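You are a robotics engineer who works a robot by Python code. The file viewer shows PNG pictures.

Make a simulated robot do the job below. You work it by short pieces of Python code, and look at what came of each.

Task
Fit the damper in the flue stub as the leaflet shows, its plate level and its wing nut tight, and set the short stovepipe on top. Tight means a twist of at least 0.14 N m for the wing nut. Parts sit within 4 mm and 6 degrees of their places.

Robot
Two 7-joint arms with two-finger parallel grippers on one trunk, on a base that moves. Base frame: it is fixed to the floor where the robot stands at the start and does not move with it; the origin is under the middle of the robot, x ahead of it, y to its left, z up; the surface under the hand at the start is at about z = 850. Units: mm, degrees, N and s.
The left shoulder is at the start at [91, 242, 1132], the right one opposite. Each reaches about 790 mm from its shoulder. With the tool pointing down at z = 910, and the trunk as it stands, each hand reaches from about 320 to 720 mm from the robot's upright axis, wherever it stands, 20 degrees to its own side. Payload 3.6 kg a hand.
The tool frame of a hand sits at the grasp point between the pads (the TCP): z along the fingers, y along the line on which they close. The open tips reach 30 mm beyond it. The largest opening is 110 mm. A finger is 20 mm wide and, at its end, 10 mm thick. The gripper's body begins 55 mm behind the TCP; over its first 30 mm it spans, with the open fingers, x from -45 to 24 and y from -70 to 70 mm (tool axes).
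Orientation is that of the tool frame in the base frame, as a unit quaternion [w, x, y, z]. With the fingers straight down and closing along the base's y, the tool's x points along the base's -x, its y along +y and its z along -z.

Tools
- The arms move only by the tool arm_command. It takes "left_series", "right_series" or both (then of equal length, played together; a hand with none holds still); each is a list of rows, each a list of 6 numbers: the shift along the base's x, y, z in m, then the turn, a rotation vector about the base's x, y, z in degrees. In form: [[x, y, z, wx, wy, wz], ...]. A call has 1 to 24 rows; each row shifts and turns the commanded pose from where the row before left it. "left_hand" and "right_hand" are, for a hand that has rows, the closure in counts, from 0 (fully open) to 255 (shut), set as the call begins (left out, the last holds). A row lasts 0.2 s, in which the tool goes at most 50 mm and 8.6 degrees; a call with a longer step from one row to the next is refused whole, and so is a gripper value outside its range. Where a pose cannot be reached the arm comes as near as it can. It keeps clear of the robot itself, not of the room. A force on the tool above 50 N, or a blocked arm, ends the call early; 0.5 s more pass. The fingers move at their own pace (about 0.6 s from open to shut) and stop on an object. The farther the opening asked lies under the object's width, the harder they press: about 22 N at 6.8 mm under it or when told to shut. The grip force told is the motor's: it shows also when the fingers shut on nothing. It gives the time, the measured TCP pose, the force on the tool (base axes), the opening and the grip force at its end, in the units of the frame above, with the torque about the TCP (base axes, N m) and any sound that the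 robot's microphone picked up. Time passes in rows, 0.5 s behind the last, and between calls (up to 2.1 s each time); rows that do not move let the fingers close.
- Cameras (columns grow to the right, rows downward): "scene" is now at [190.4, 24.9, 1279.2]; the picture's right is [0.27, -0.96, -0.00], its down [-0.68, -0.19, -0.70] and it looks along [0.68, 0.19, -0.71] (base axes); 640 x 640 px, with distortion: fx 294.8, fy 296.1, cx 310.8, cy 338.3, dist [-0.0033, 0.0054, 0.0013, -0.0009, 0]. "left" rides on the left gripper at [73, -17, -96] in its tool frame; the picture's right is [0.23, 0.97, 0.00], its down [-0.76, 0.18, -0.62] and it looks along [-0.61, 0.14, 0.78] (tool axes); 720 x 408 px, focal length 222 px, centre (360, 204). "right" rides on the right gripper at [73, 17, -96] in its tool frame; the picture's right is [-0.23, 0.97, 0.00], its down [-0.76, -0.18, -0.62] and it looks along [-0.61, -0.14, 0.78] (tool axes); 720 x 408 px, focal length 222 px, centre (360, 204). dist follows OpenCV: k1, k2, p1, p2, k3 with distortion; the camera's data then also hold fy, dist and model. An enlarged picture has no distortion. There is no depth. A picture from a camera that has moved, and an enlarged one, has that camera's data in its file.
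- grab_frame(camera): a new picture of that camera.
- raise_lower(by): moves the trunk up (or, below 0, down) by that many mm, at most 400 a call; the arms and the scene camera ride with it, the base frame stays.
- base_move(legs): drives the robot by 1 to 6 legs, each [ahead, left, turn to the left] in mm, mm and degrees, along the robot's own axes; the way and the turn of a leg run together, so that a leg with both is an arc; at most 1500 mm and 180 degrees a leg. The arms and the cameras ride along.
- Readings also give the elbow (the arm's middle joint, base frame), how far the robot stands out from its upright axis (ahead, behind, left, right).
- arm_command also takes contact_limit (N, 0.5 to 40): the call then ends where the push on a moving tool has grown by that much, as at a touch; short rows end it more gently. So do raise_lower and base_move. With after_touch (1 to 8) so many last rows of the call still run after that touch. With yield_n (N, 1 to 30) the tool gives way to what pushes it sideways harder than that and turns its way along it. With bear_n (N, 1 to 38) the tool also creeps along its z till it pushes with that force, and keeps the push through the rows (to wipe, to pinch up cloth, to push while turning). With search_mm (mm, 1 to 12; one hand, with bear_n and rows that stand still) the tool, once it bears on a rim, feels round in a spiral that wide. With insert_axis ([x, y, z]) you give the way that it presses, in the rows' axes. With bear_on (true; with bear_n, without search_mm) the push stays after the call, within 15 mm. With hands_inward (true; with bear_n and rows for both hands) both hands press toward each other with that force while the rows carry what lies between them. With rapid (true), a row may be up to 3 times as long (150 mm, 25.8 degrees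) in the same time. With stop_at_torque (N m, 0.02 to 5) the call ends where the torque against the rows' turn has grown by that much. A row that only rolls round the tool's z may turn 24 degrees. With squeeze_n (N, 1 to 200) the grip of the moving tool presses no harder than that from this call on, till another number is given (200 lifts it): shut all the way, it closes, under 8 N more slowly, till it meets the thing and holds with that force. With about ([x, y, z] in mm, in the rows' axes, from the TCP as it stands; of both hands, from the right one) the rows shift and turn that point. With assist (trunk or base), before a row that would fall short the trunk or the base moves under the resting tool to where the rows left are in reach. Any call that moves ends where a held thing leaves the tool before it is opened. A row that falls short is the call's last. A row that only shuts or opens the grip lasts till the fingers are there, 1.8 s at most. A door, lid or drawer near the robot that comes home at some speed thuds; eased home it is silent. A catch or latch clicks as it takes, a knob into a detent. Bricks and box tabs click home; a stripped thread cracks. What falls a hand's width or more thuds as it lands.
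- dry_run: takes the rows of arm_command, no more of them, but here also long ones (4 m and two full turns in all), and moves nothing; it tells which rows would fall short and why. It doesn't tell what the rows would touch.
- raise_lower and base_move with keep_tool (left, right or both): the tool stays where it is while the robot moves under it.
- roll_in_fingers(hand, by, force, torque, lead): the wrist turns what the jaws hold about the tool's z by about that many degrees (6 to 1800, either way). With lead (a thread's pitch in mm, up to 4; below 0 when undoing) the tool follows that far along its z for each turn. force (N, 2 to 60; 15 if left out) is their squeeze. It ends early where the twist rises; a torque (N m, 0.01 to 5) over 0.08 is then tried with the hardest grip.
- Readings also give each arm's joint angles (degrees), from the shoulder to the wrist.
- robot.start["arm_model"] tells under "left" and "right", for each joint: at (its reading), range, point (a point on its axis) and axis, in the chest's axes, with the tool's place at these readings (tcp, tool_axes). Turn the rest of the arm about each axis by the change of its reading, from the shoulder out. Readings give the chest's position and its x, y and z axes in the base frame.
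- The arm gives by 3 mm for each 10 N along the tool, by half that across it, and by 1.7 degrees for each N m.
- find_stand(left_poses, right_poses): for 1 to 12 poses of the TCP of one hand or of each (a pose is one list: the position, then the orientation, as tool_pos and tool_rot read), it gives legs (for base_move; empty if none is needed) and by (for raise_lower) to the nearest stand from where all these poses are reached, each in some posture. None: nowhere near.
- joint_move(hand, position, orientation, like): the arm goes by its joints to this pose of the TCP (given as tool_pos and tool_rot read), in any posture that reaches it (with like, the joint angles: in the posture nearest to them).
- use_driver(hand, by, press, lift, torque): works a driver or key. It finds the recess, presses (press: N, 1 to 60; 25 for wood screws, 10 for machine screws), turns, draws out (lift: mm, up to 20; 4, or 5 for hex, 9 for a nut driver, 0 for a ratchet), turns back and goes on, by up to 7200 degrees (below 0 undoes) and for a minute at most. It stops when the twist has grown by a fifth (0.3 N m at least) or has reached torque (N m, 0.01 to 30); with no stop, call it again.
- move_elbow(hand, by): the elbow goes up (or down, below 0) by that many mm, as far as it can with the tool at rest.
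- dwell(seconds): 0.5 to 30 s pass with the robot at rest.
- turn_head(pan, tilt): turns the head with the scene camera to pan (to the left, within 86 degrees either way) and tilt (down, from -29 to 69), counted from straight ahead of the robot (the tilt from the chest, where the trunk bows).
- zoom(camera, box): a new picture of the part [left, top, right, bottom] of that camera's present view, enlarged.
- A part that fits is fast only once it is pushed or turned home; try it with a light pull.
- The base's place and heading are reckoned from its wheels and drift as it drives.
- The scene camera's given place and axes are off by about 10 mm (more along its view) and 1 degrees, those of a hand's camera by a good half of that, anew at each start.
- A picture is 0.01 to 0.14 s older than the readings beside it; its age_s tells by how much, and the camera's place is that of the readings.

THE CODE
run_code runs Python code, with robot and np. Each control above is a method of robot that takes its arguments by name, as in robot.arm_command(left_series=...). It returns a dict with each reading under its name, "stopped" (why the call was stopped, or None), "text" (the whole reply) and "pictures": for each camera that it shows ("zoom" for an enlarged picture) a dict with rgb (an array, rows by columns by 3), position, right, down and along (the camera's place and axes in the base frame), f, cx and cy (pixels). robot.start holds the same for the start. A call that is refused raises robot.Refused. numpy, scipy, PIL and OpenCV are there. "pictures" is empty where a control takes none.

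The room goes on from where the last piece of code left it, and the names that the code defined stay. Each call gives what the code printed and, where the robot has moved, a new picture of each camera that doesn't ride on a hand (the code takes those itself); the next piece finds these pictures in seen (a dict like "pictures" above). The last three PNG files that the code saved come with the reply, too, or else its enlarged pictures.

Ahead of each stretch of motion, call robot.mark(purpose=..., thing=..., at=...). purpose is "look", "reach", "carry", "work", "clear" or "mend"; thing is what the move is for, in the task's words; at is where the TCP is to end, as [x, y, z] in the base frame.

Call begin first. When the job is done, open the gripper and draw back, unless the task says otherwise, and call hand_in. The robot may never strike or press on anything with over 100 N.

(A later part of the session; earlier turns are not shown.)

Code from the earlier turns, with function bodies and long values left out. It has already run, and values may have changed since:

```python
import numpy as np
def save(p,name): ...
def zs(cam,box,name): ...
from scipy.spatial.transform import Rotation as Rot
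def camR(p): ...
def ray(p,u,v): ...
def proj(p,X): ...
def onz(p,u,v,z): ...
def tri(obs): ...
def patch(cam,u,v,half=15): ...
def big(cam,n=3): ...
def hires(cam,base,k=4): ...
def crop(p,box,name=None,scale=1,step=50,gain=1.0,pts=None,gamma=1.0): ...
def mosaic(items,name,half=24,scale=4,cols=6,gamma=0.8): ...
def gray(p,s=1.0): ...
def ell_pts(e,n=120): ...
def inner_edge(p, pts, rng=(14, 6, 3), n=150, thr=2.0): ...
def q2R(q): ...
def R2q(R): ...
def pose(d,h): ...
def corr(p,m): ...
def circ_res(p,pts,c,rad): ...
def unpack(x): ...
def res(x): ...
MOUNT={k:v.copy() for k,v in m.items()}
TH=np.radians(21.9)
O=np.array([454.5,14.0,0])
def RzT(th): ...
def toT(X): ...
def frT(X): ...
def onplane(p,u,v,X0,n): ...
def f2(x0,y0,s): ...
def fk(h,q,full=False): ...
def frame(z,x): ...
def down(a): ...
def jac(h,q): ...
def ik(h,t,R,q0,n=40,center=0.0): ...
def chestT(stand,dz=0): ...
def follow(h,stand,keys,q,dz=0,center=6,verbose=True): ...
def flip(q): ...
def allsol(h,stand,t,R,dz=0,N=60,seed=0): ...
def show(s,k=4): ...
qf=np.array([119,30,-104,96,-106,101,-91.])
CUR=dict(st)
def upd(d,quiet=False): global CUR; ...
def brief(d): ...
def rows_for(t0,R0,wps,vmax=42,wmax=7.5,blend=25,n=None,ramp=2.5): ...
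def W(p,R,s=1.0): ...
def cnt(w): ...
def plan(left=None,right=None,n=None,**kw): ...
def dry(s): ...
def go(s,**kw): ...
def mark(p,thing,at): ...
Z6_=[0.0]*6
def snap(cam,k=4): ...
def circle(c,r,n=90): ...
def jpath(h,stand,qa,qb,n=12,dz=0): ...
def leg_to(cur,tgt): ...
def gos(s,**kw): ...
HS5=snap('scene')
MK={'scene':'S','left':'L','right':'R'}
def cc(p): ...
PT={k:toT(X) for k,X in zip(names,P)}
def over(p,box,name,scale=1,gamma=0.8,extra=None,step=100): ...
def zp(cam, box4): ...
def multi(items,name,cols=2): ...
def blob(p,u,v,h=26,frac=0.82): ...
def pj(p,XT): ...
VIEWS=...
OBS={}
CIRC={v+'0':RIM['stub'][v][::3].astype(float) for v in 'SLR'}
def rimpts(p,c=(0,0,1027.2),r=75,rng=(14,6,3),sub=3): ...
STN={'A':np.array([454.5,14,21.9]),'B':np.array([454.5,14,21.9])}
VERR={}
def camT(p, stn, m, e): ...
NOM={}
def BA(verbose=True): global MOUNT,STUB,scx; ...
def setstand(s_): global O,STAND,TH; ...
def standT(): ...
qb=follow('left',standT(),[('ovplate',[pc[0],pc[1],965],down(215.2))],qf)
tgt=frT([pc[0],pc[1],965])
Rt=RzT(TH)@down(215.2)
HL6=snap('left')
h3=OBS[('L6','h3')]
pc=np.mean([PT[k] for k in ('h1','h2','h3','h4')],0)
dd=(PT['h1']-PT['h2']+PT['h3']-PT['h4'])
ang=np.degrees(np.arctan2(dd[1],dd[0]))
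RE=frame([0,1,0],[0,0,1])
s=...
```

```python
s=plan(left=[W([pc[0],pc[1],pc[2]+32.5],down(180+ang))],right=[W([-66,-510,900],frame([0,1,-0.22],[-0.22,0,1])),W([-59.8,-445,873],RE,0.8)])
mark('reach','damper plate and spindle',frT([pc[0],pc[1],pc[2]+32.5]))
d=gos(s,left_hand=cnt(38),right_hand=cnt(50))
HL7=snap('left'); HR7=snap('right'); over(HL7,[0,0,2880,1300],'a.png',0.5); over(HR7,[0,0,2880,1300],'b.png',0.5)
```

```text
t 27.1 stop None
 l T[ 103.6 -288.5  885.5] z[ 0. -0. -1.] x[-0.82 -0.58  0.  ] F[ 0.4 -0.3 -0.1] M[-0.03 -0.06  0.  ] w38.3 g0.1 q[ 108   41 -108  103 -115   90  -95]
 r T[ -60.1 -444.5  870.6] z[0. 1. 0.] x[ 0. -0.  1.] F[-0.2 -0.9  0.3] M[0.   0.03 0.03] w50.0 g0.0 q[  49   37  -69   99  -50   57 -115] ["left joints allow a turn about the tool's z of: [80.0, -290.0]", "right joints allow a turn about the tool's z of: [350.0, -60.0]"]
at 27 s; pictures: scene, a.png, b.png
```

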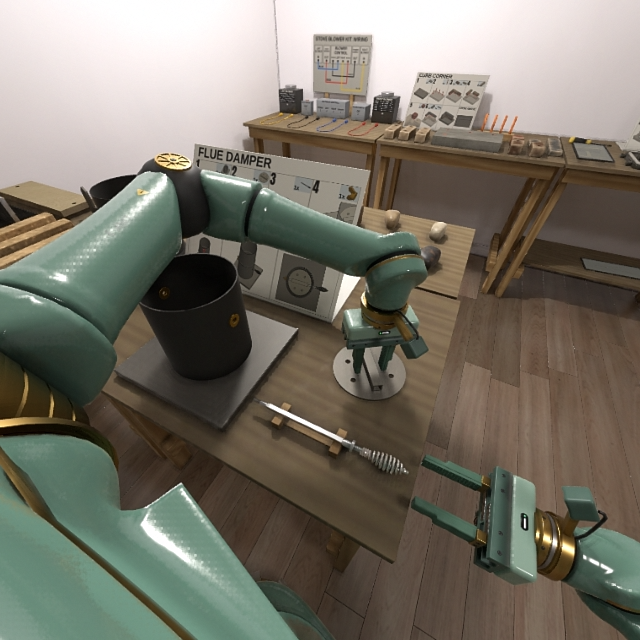

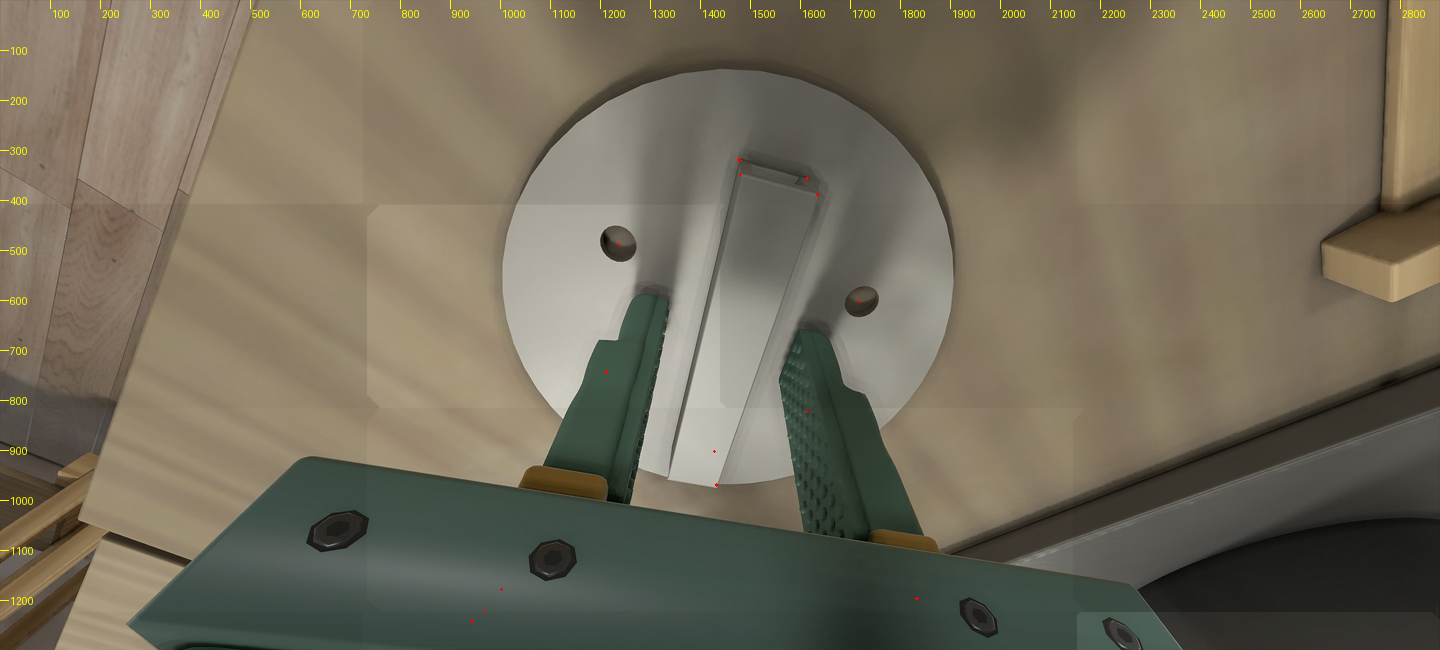

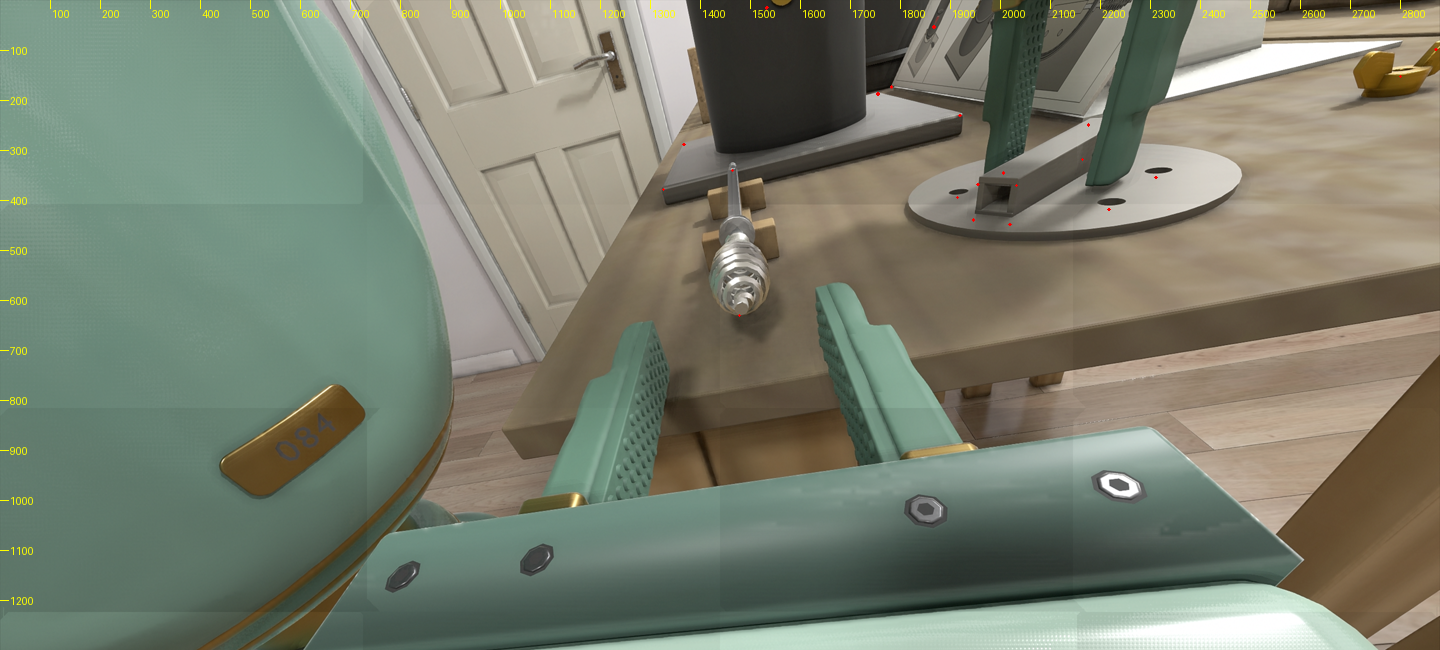

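```python
multi([(HR7,[1880,330,2060,450],4,20,0.8),(HR7,[2180,310,2360,430],4,20,0.8),(HR7,[1380,310,1560,430],4,20,0.8),(HR7,[1400,520,1580,640],4,20,0.8),(HR7,[2700,80,2880,200],4,20,0.8),(HR7,[1780,0,1960,120],4,20,0.8)],'a.png')
multi([(HL7,[1440,290,1680,420],4,20,0.8),(HL7,[1280,900,1520,1030],4,20,0.8)],'b.png',1)
```

```text
at 27 s; pictures: a.png, b.png
```

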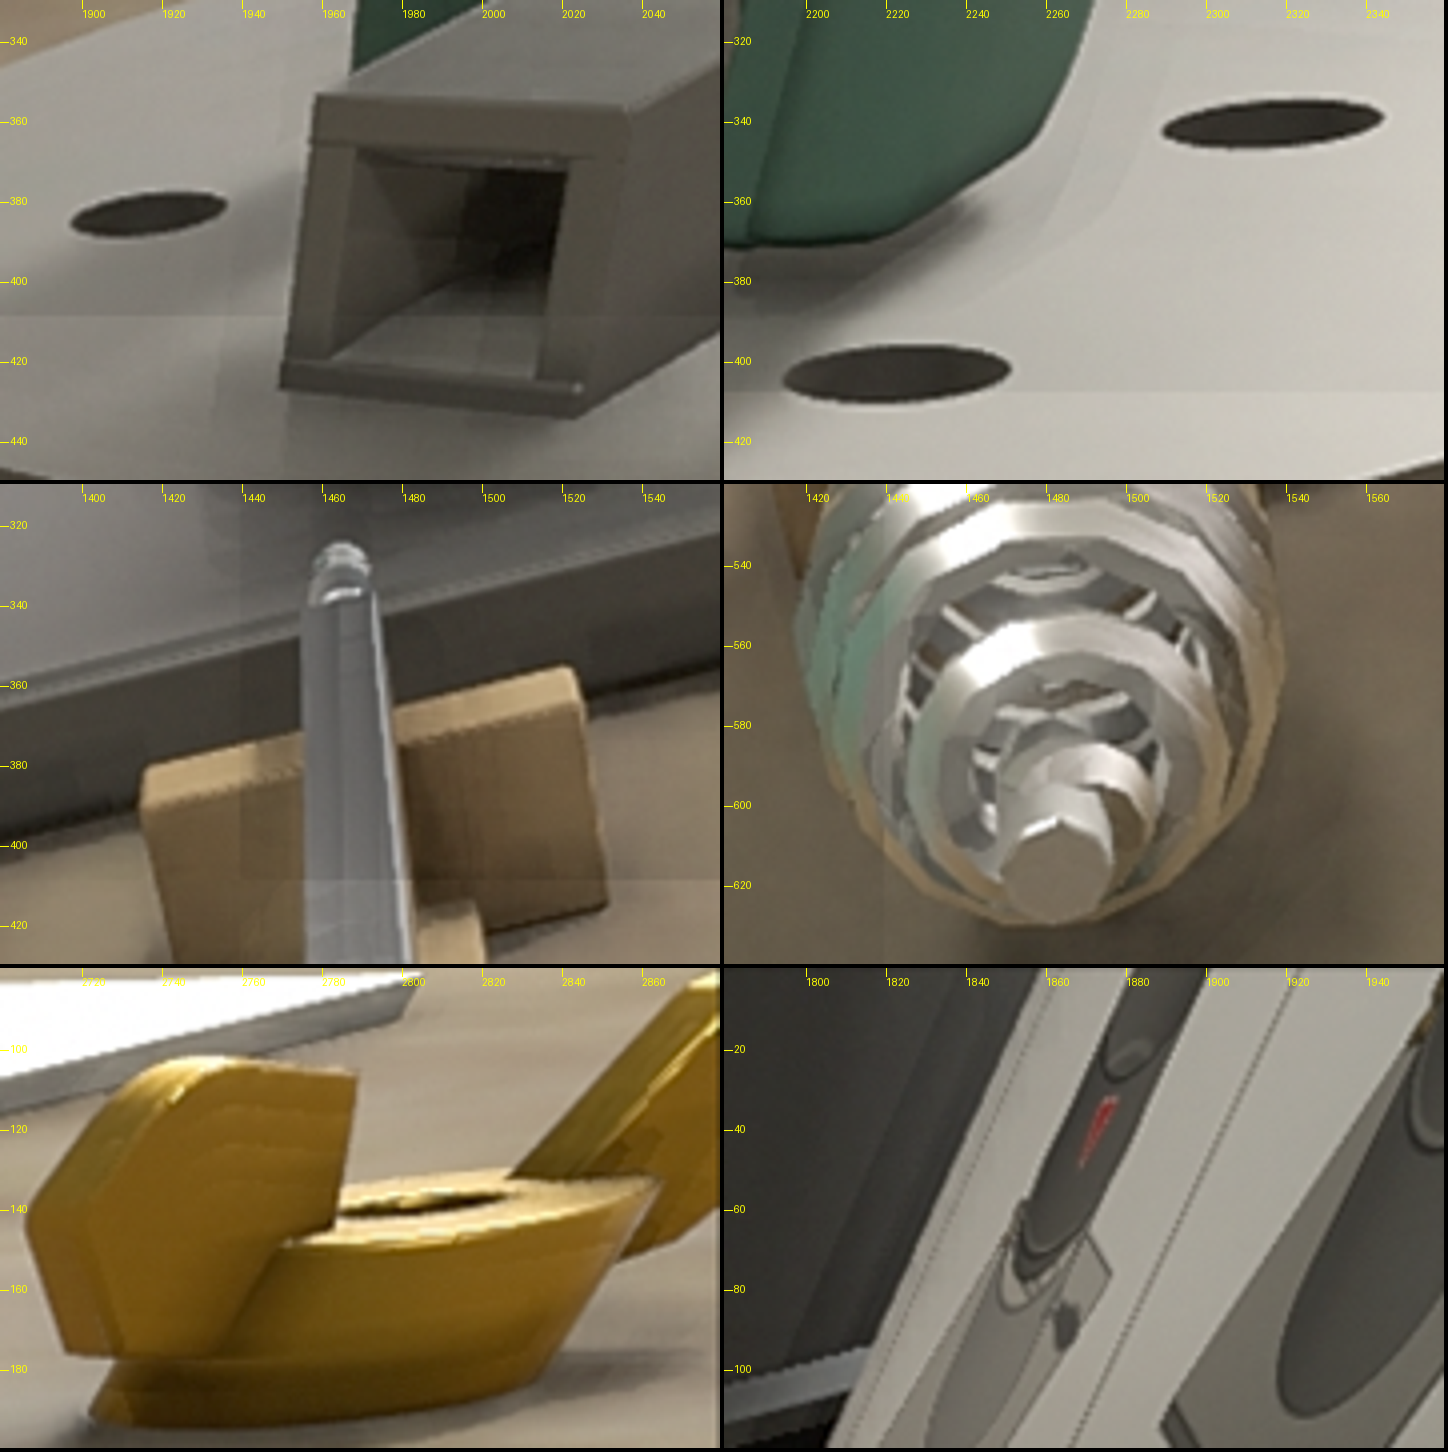

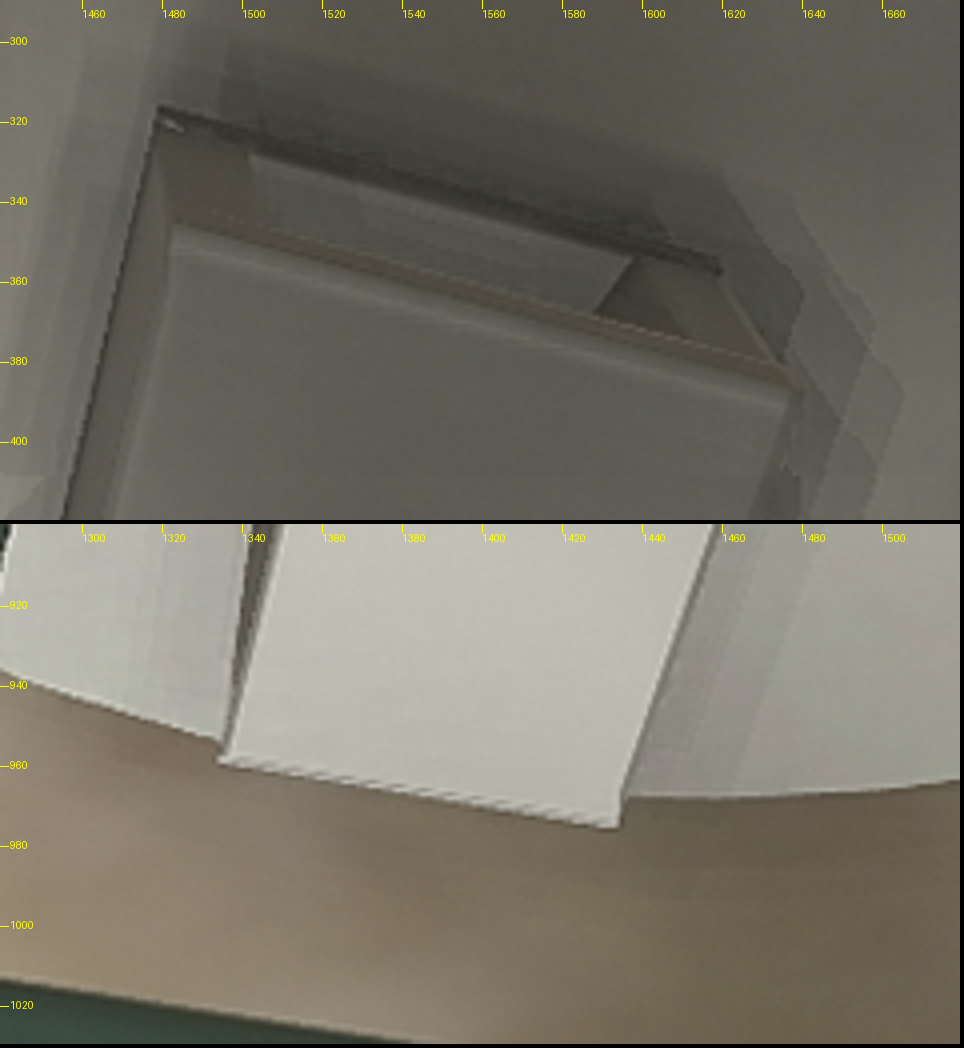

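```python
VIEWS['L7']=(HL7,'B');VIEWS['R7']=(HR7,'B')
OBS.update({('R7','h2'):(1916.75,383),('R7','nTL'):(1958.25,352.75),('R7','nTR'):(2038,356.25),('R7','nBL'):(1949,426.5),('R7','nBR'):(2025,434),('R7','h4'):(2222.75,403),('R7','h3'):(2316.5,340.25),('R7','hend'):(1482.5,616.75),('R7','tip'):(1465,329),('R7','nut'):(2805.75,138.5),('R7','arrow5'):(1868.5,49.25),
('L7','nBR'):(1478.75,315.5),('L7','nTR'):(1482.75,346),('L7','nTL'):(1640.25,386.5),('L7','nBL'):(1620.25,357),('L7','fTL'):(1434.25,975.5)})
OBS[('L7','h4')]=blob(HL7,1236,487,60,0.8); OBS[('L7','h2')]=blob(HL7,1723,602,60,0.85); print(OBS[('L7','h4')],OBS[('L7','h2')])
BA(); setstand('B')
def camv(v):
    p,s_=VIEWS[v]; return camT(p,STN[s_],MOUNT[MK[p['cam']]],VERR[v])
nrm=np.array([np.cos(np.radians(ang)),np.sin(np.radians(ang)),0])
for XY in [(357,148),(569,170),(328,360),(536,380)]:
    print(onplane(camv('R7'),1880+XY[0]/4-.5,330+XY[1]/4-.5,PT['nTL'],nrm))
brief(CUR)
for v in VIEWS:
    p=VIEWS[v][0]
    if p['cam']!='scene':
        t,R=pose(p['read'],p['cam']); print(v,R.T@(p['position']-t),np.degrees(Rot.from_matrix(camR(p)@R@camR(NOM[p['cam']]).T).as_rotvec()))
```

```text
(1236.1511604025468, 486.9919490655165) (1722.718173287457, 602.6352309456782)
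rms
0.352291750369156
{'S': array([ 18.27,  -6.81, -19.07,   0.14,   0.05,   0.3 ]), 'L': array([-1.89,  0.58,  5.67,  0.22,  0.21,  0.51]), 'R': array([-4.99,  4.95, -0.39,  0.22,  0.15,  0.78])}
{'A': array([458.33,  11.98,  21.83]), 'B': array([458.56,  15.27,  21.93])}
[np.float64(1026.9247304285523), np.float64(75.28528820610319)]
[ 23.13  47.04  25.8  -64.83 -64.84]
[('S0', 'circ', np.float64(0.04)), ('L0', 'circ', np.float64(0.04)), ('R0', 'circ', np.float64(0.05)), ('L2', 'circ', np.float64(0.03)), ('S5', 'circ', np.float64(0.06)), ('L5', 'circ', np.float64(0.04)), ('R7', 'tip', array([-0.3,  1.7]))]
S0 [-0.13 -0.33 -0.19  0.   -0.01 -0.02]
L0 [-0.12  0.31  0.8   0.07 -0.05 -0.03]
R0 [ 0.14  0.41 -1.94  0.05  0.    0.01]
L1 [ 0.21  0.1   0.13 -0.01 -0.03  0.04]
L2 [-0.05 -0.07  1.12 -0.02  0.02 -0.01]
L3 [-0.1  -0.34 -0.14 -0.03  0.01 -0.03]
L4 [ 0.05 -0.06 -0.29 -0.03  0.01  0.02]
S5 [-0.03  0.3   0.26 -0.01  0.01  0.03]
L5 [-0.19  0.02  0.09  0.04 -0.09  0.01]
R5 [ 0.2   0.   -0.18 -0.06  0.01 -0.03]
L6 [ 0.04 -0.33  0.65 -0.04  0.01 -0.01]
L7 [ 0.27  0.03 -0.71 -0.03 -0.    0.04]
R7 [-0.3  -0.02 -0.15  0.01 -0.02  0.  ]
arrow5 [209.18 189.27 913.88]
fBL [ 139.66 -252.32  854.41]
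fTL [ 138.74 -251.66  871.87]
h1 [ 100.45 -245.73  854.71]
h2 [  64.51 -271.08  854.7 ]
h3 [ 141.93 -304.5   854.7 ]
h4 [ 105.94 -329.92  854.72]
hend [ -59.55 -400.26  873.49]
lfBL [175.01 247.1  857.06]
nBL [  57.3  -308.86  854.81]
nBR [  67.63 -323.9   854.87]
nTL [  57.21 -309.39  871.77]
nTR [  67.64 -323.88  871.68]
nut [ 285.44 -254.62  860.54]
tip [ -59.8  -140.99  872.67]
wi [ 294.25 -255.31  869.38]
wo [ 303.3  -255.82  871.6 ]
x [245.87 139.97 976.1 ]
bRin [  0.   -74.4  972.86]
bRout [  0.   -79.28 972.86]
bLin [  0.    74.38 972.86]
bLout [  0.    79.28 972.86]
[  58.82 -311.67  868.92]
[  65.89 -321.7   868.31]
[  58.78 -311.62  856.84]
[  65.96 -321.79  856.8 ]
t 27.1 stop None
 l T[ 102.6 -287.5  885.5] z[ 0. -0. -1.] x[-0.82 -0.58  0.  ] F[ 0.4 -0.3 -0.1] M[-0.03 -0.06  0.  ] w38.3 g0.1 q[ 108   41 -108  103 -115   90  -95]
 r T[ -61.2 -443.4  870.6] z[0. 1. 0.] x[ 0. -0.  1.] F[-0.2 -0.9  0.3] M[0.   0.03 0.03] w50.0 g0.0 q[  49   37  -69   99  -50   57 -115] ["left joints allow a turn about the tool's z of: [80.0, -290.0]", "right joints allow a turn about the tool's z of: [350.0, -60.0]"]
L0 [ 72.69 -18.5  -95.05] [ 0.11 -0.01 -0.  ]
R0 [ 74.2   14.2  -97.85] [-0.04 -0.02 -0.01]
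L1 [ 72.43 -18.36 -96.16] [ 0.05  0.08 -0.18]
L2 [ 72.32 -18.46 -93.86] [ 0.05  0.04 -0.05]
L3 [ 72.55 -16.02 -95.97] [ 0.08  0.1  -0.02]
L4 [ 73.04 -17.83 -96.23] [ 0.05 -0.05 -0.01]
L5 [ 71.33 -18.58 -94.56] [0.06 0.09 0.  ]
R5 [ 73.14  15.66 -95.75] [ 0.18 -0.11  0.03]
L6 [ 72.74 -17.66 -95.01] [ 0.14  0.06 -0.03]
L7 [ 73.17 -16.79 -96.5 ] [ 0.31  0.05 -0.05]
R7 [ 74.23  17.08 -95.79] [-0.04  0.02  0.02]
at 27 s; pictures: none, as the robot has not moved
```

```python
def dT(dp,rv=(0,0,0)): return [float(v) for v in RzT(TH)@np.array(dp,float)/1000]+[float(v) for v in RzT(TH)@np.array(rv,float)]
def ease(dp,n,rv=(0,0,0)):
    w=np.sin(np.pi*(np.arange(n)+.5)/n); w/=w.sum(); return [dT(np.array(dp)*k,np.array(rv)*k) for k in w]
mark('reach','spindle',frT([-59.6,-366,873.4]))
d=upd(robot.arm_command(left_series=[Z6_]*5,right_series=ease([1.4,77.5,2.0],5),left_hand=255))
rr=robot.grab_frame(camera='right')['pictures']['right']; save(rr,'a.png')
d=upd(robot.arm_command(right_series=[Z6_]*2,right_hand=255))
HR8=snap('right'); over(HR8,[900,0,2300,1100],'b.png',1)
```

```text
t 28.5 stop None
 l T[ 103.  -287.5  885.9] z[ 0.  0. -1.] x[-0.82 -0.58  0.  ] F[-0.2 -0.1 -0.2] M[ 0.07  0.01 -0.01] w17.8 g21.8 q[ 108   41 -108  103 -115   90  -95]
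 r T[ -58.9 -366.4  875.6] z[-0.  1. -0.] x[0. 0. 1.] F[-1.  -0.4 -0.5] M[ 0.01 -0.01 -0.02] w50.0 g0.0 q[  50   28  -73   99  -54   46 -107] ["left joints allow a turn about the tool's z of: [80.0, -290.0]", "right joints allow a turn about the tool's z of: [360.0, -70.0]"]
t 29.4 stop None
 l T[ 103.  -287.5  885.9] z[ 0.  0. -1.] x[-0.82 -0.58  0.  ] F[-0.7  0.7  0. ] M[-0.14  0.12 -0.08] w17.8 g21.6 q[ 108   41 -108  103 -115   90  -95]
 r T[ -58.9 -365.9  875.7] z[0. 1. 0.] x[ 0. -0.  1.] F[ 0.8 -1.1  1.6] M[ 0.04 -0.01 -0.03] w23.0 g22.4 q[  50   28  -72   99  -54   46 -107] ["right joints allow a turn about the tool's z of: [360.0, -70.0]"]
at 29 s; pictures: scene, a.png, b.png
```

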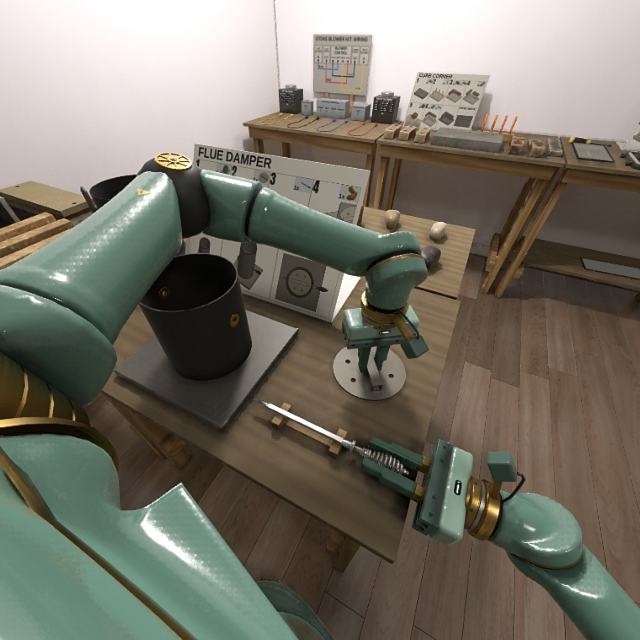

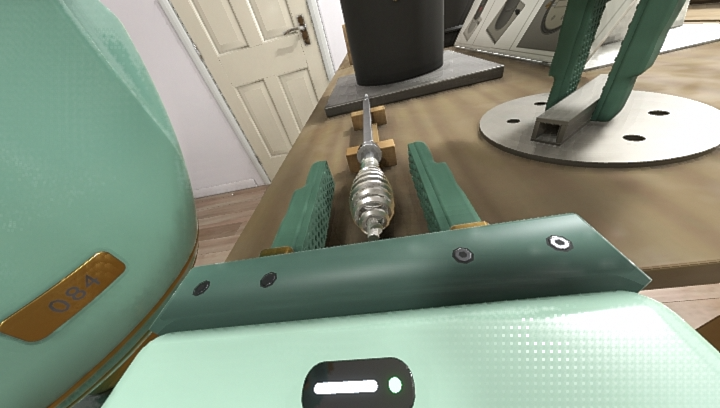

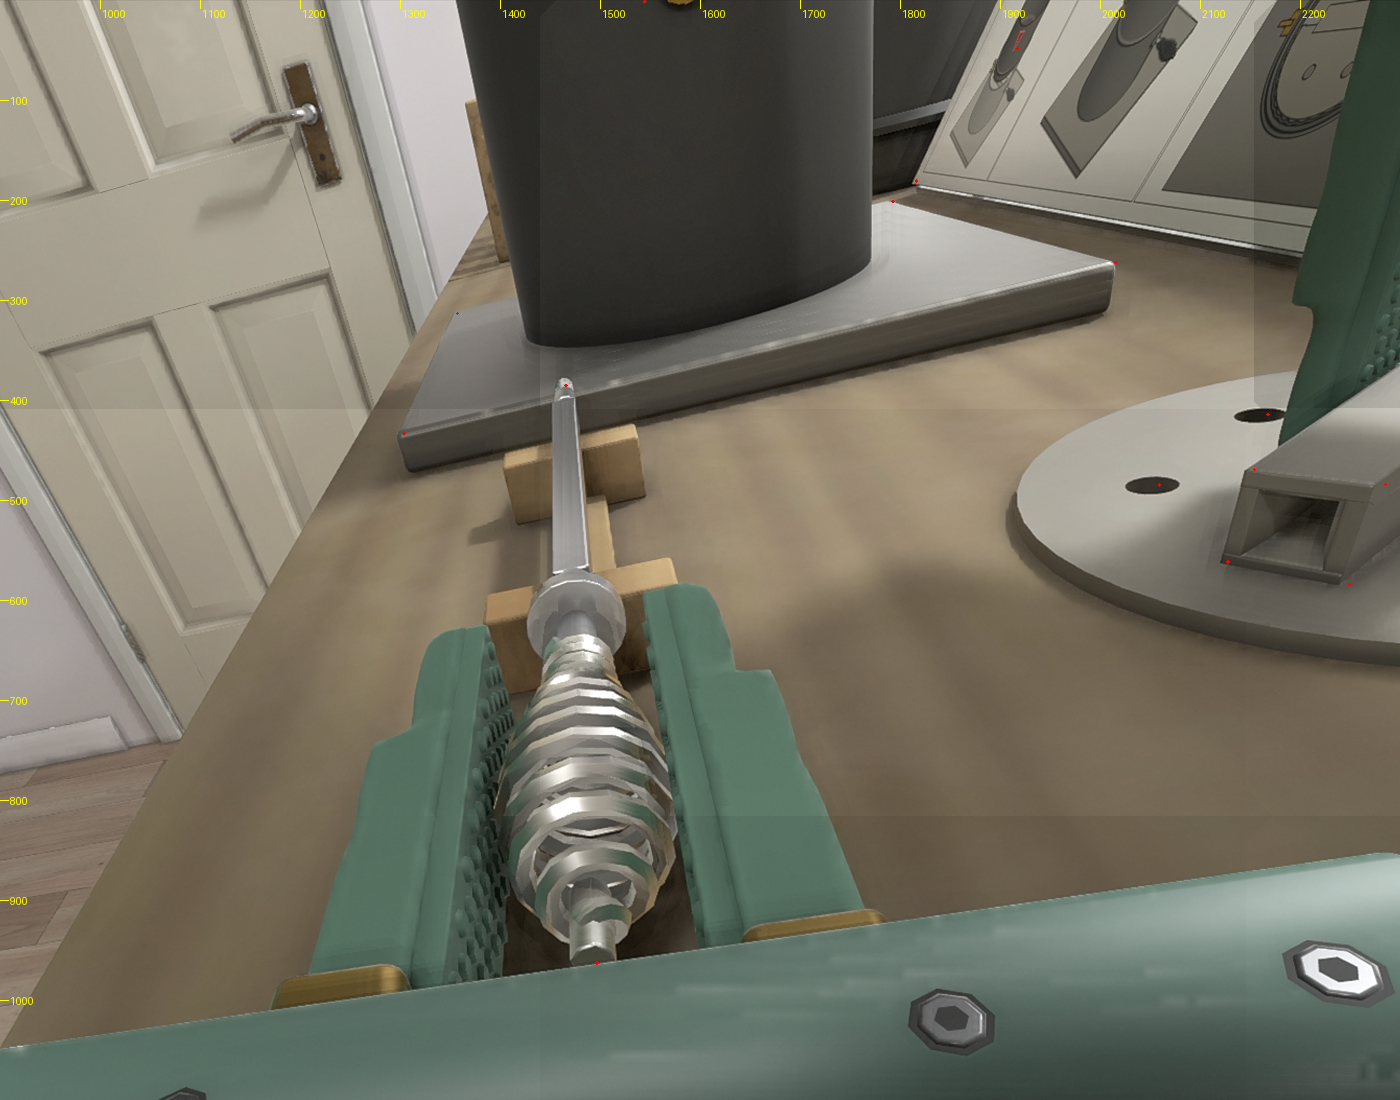

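```python
HL8=snap('left')
mark('carry','damper plate and spindle',frT([103,-287.5,921]))
d=upd(robot.arm_command(left_series=ease([0,0,35],5),right_series=ease([0,0,35],5)))
HR9=snap('right'); HL9=snap('left')
multi([(HR8,[1300,300,1700,700],1.7,50,0.8),(HR9,[1300,300,1700,700],1.7,50,0.8)],'a.png')
multi([(HL8,[950,100,1950,1050],0.7,100,0.8),(HL9,[950,100,1950,1050],0.7,100,0.8)],'b.png')
```

```text
t 31.3 stop None
 l T[ 103.  -287.1  921. ] z[ 0.  0. -1.] x[-0.82 -0.58  0.  ] F[-0.4  0.3 -5.1] M[-0.02 -0.    0.03] w17.8 g22.3 q[ 112   41 -107  104 -113   94  -97]
 r T[ -58.5 -367.5  909.7] z[0. 1. 0.] x[ 0. -0.  1.] F[ 0.4  0.5 -0.7] M[-0.02 -0.   -0.05] w23.1 g21.7 q[  54   29  -72  104  -54   43 -100] ["left joints allow a turn about the tool's z of: [70.0, -300.0]", "right joints allow a turn about the tool's z of: [360.0, -80.0]"]
at 31 s; pictures: scene, a.png, b.png
```

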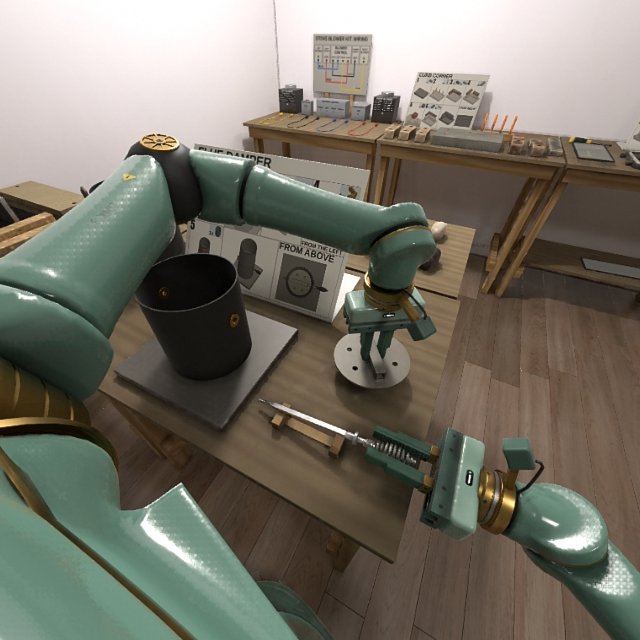

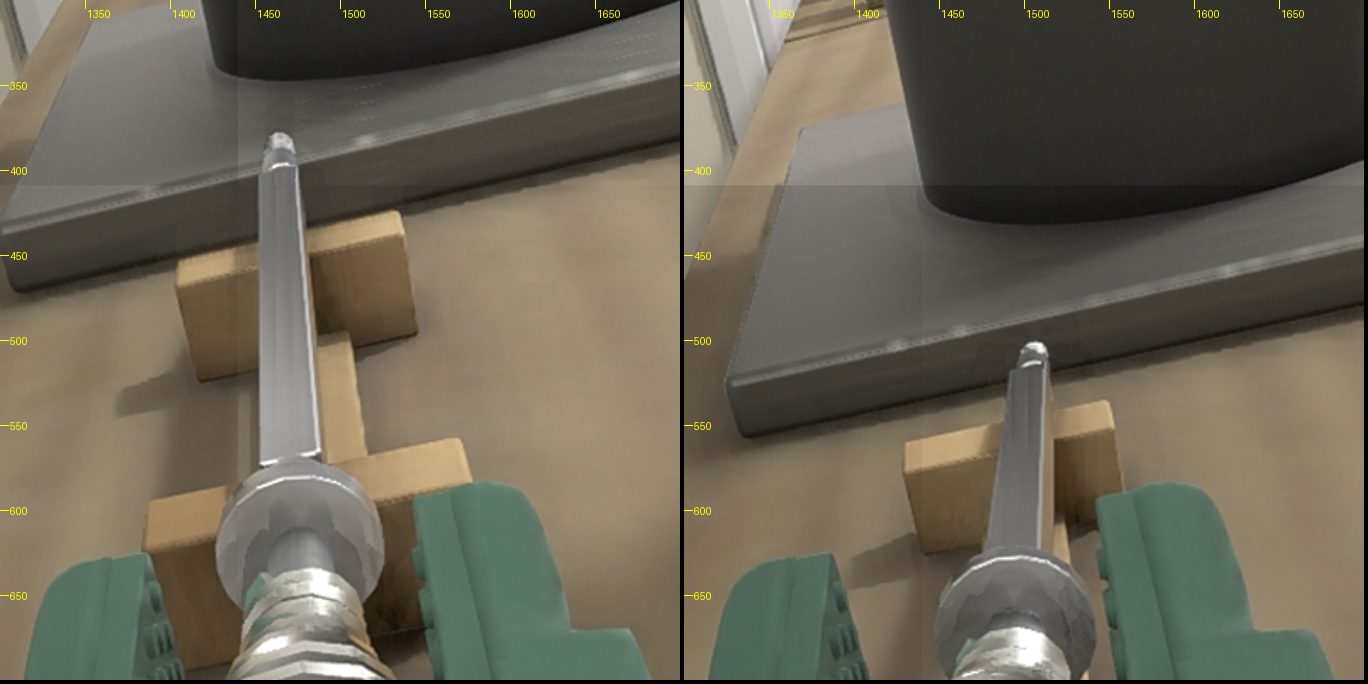

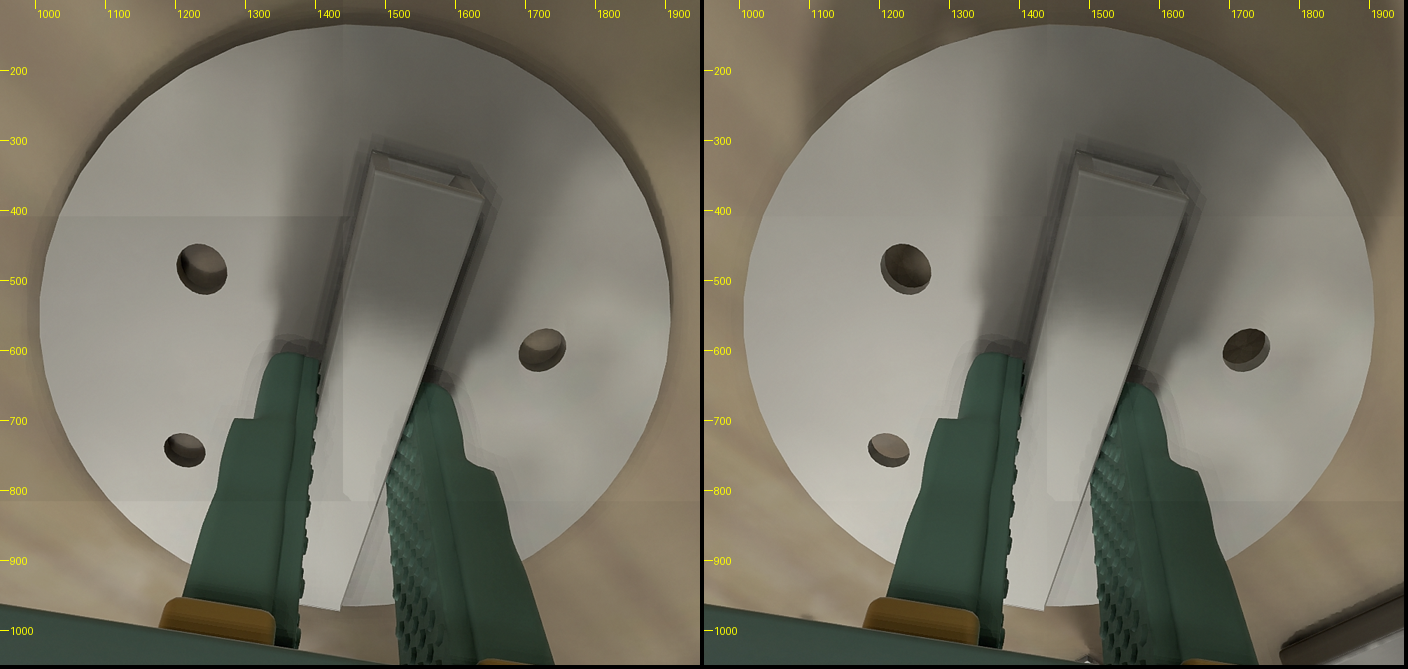

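```python
mark('mend','spindle',frT([-59,-366,875]))
d=upd(robot.arm_command(right_series=ease([0,0,-35],5)))
HR10=snap('right')
multi([(HR8,[1300,300,1700,700],1.7,50,0.8),(HR10,[1300,300,1700,700],1.7,50,0.8)],'a.png')
# cradle corners
cv5=camv('S5'); cv0=camv('S0')
g=f2(1770,1620,2.2)
for a,b in [((760,63),(1361,1712)),((822,58),(1389,1726)),((893,258),(1315,1797)),((963,254),(1345,1812))]:
    print(tri([(cv0,*g(*a)),(cv5,*b)]))
crop(HS5,[1050,1580,1420,1860],'b.png',3.5,20)
```

```text
t 32.7 stop None
 l T[ 103.  -287.1  920.9] z[ 0.  0. -1.] x[-0.82 -0.58  0.  ] F[ 0.3  0.5 -5.8] M[-0.01  0.01  0.  ] w17.8 g21.4 q[ 112   41 -107  104 -113   94  -97]
 r T[ -61.  -366.6  875.2] z[0. 1. 0.] x[ 0. -0.  1.] F[0.2 0.3 0.3] M[ 0.09  0.01 -0.05] w22.8 g21.5 q[  50   28  -72   99  -54   47 -106] ["right joints allow a turn about the tool's z of: [360.0, -70.0]"]
(array([ -39.39, -289.53,  867.58]), [0.2, 0.2])
(array([ -39.79, -301.47,  867.85]), [0.3, 0.3])
(array([ -78.71, -287.98,  868.7 ]), [0.2, 0.2])
(array([ -79.29, -300.17,  869.44]), [0.1, 0.1])
at 33 s; pictures: scene, a.png, b.png
```

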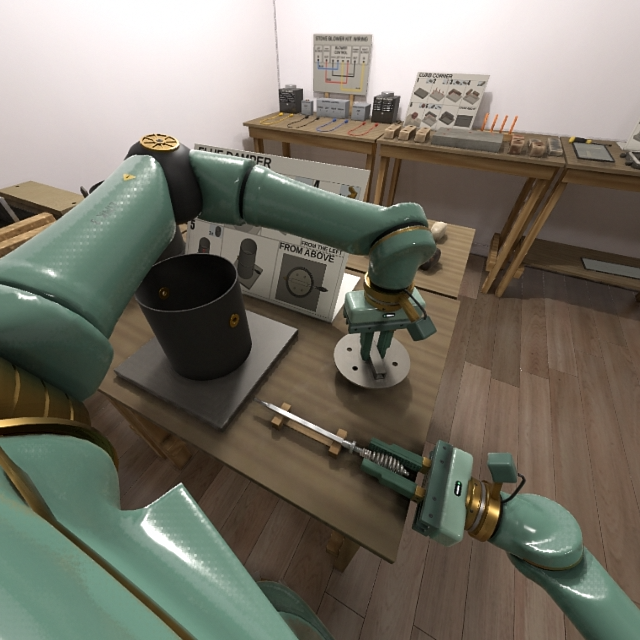

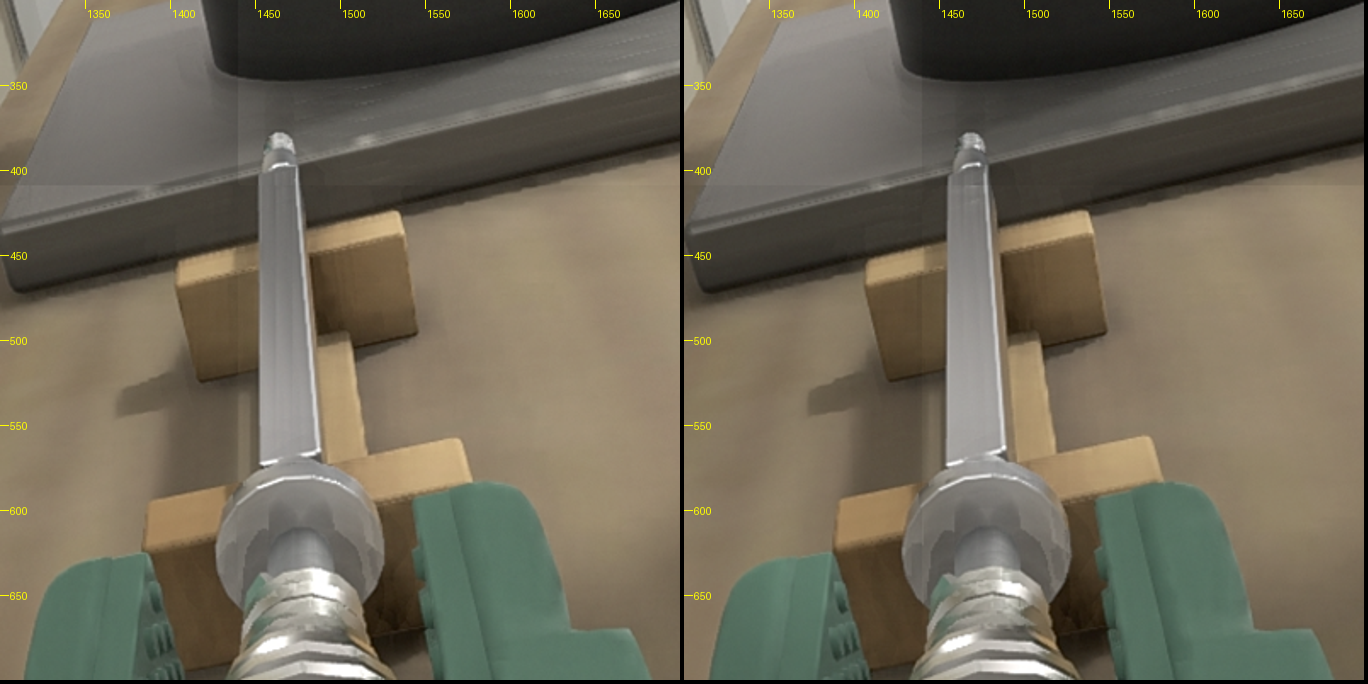

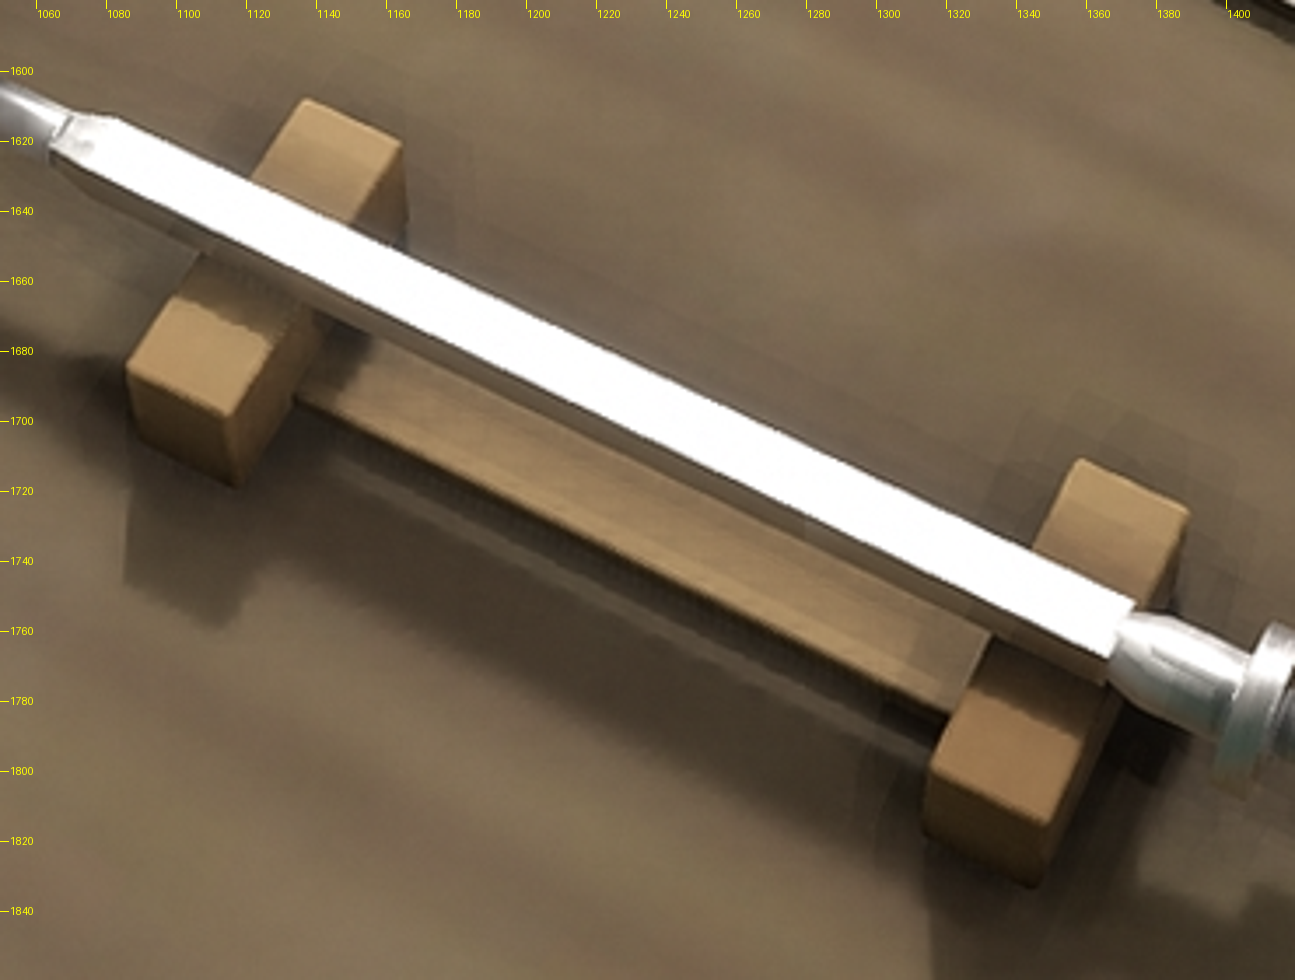

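```python
def tilt(a): a=np.radians(a); return frame([0,np.sin(a),-np.cos(a)],[0,np.cos(a),np.sin(a)])
def poses_of(s,h):
    t,R=pose(CUR,h); out=[]
    for r_ in s[h+'_series']:
        t=t+np.array(r_[:3])*1000; R=Rot.from_rotvec(np.radians(r_[3:])).as_matrix()@R; out.append((toT(t),RzT(TH).T@R))
    return out
GR=np.array([-59.7,-287.2,887.7])
s=plan(left=[W([95,-255,1050],down(190)),W([40,-120,1082],down(140)),W([0,0,1082],down(90)),W([0,0,1070],down(90),0.5)],
       right=[W([-59.7,-352,912],tilt(68)),W([-59.7,-303,912],tilt(45)),W(GR,tilt(45),0.5)])
s['right_series'][0:0]=[Z6_]; s['left_series'].append(Z6_)
dry(s)
for (t,R),(tl,Rl) in zip(poses_of(s,'right'),poses_of(s,'left')):
    print('corner',np.round((t+R@[-45,0,-55])[1:]),'fingertip low',np.round((t+R@[-10,0,30])[1:]),'left',np.round(tl))
q=follow('left',standT(),[('a',[95,-255,1050],down(190)),('b',[40,-120,1082],down(140)),('c',[0,0,1082],down(90)),('d',[0,0,997],down(90))],np.array(CUR['left_joint angles']))
q=follow('right',standT(),[('a',GR,tilt(45)),('b',[0,-250,988],tilt(45)),('c',[0,-110,988],tilt(45))],np.array(CUR['right_joint angles']))
```

```text
21 rows: left hand would fall short: row 10, 11, 12, 13, 14, 15, 16, 17, 18, 19 (row 10: joint 7 at its end (1 is at the shoulder); short by 21.0 mm and 7.0 degrees; another posture of the arm reaches the last pose; with assist the robot looks for a place from which the rows are in reach)
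corner [-422.  830.] fingertip low [-337.  865.] left [ 103. -285.  929.]
corner [-422.  832.] fingertip low [-336.  866.] left [ 101. -279.  952.]
corner [-422.  837.] fingertip low [-335.  868.] left [  99. -271.  987.]
corner [-422.  845.] fingertip low [-334.  872.] left [  96. -260. 1022.]
corner [-422.  853.] fingertip low [-333.  875.] left [  91. -246. 1046.]
corner [-422.  862.] fingertip low [-331.  879.] left [  84. -228. 1056.]
corner [-421.  871.] fingertip low [-330.  883.] left [  76. -208. 1061.]
corner [-421.  880.] fingertip low [-329.  887.] left [  68. -188. 1066.]
corner [-419.  888.] fingertip low [-327.  889.] left [  60. -168. 1071.]
corner [-415.  893.] fingertip low [-323.  890.] left [  52. -148. 1075.]
corner [-410.  898.] fingertip low [-318.  889.] left [  44. -129. 1079.]
corner [-404.  901.] fingertip low [-313.  888.] left [  37. -110. 1082.]
corner [-397.  905.] fingertip low [-307.  887.] left [  31.  -92. 1082.]
corner [-391.  909.] fingertip low [-302.  886.] left [  25.  -74. 1082.]
corner [-384.  913.] fingertip low [-297.  885.] left [  19.  -56. 1082.]
corner [-377.  916.] fingertip low [-291.  883.] left [  13.  -39. 1082.]
corner [-372.  914.] fingertip low [-286.  879.] left [   7.  -21. 1082.]
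corner [-366.  908.] fingertip low [-282.  872.] left [   3.   -8. 1078.]
corner [-362.  901.] fingertip low [-277.  865.] left [   0.   -1. 1074.]
corner [-359.  896.] fingertip low [-274.  861.] left [  -0.   -0. 1070.]
corner [-358.  895.] fingertip low [-273.  859.] left [  -0.   -0. 1070.]
a          [ 128   46 -105  105 -106  109 -134] err 0/0 elbow [ -22.   10. 1232.] reach 413
b          [ 157   68 -128  120 -105  116 -172] err 91/91 elbow [-123.  117. 1237.] reach 353
c          [ 137   97  -95  124 -135  147 -172] err 396/396 elbow [-208.  173. 1126.] reach 334
d          [  81  101  -60  128 -120  117 -172] err 327/392 elbow [-228.  176. 1158.] reach 318
a          [ 100    7 -109  106  -98   32  -17] err 0/0 elbow [-110. -691. 1115.] reach 407
b          [104   1 -94  91 -85  49 -35] err 0/0 elbow [-101. -655. 1144.] reach 461
c          [101 -23 -91  64 -89  54 -36] err 33/33 elbow [-104. -526. 1129.] reach 540
at 33 s; pictures: scene
```

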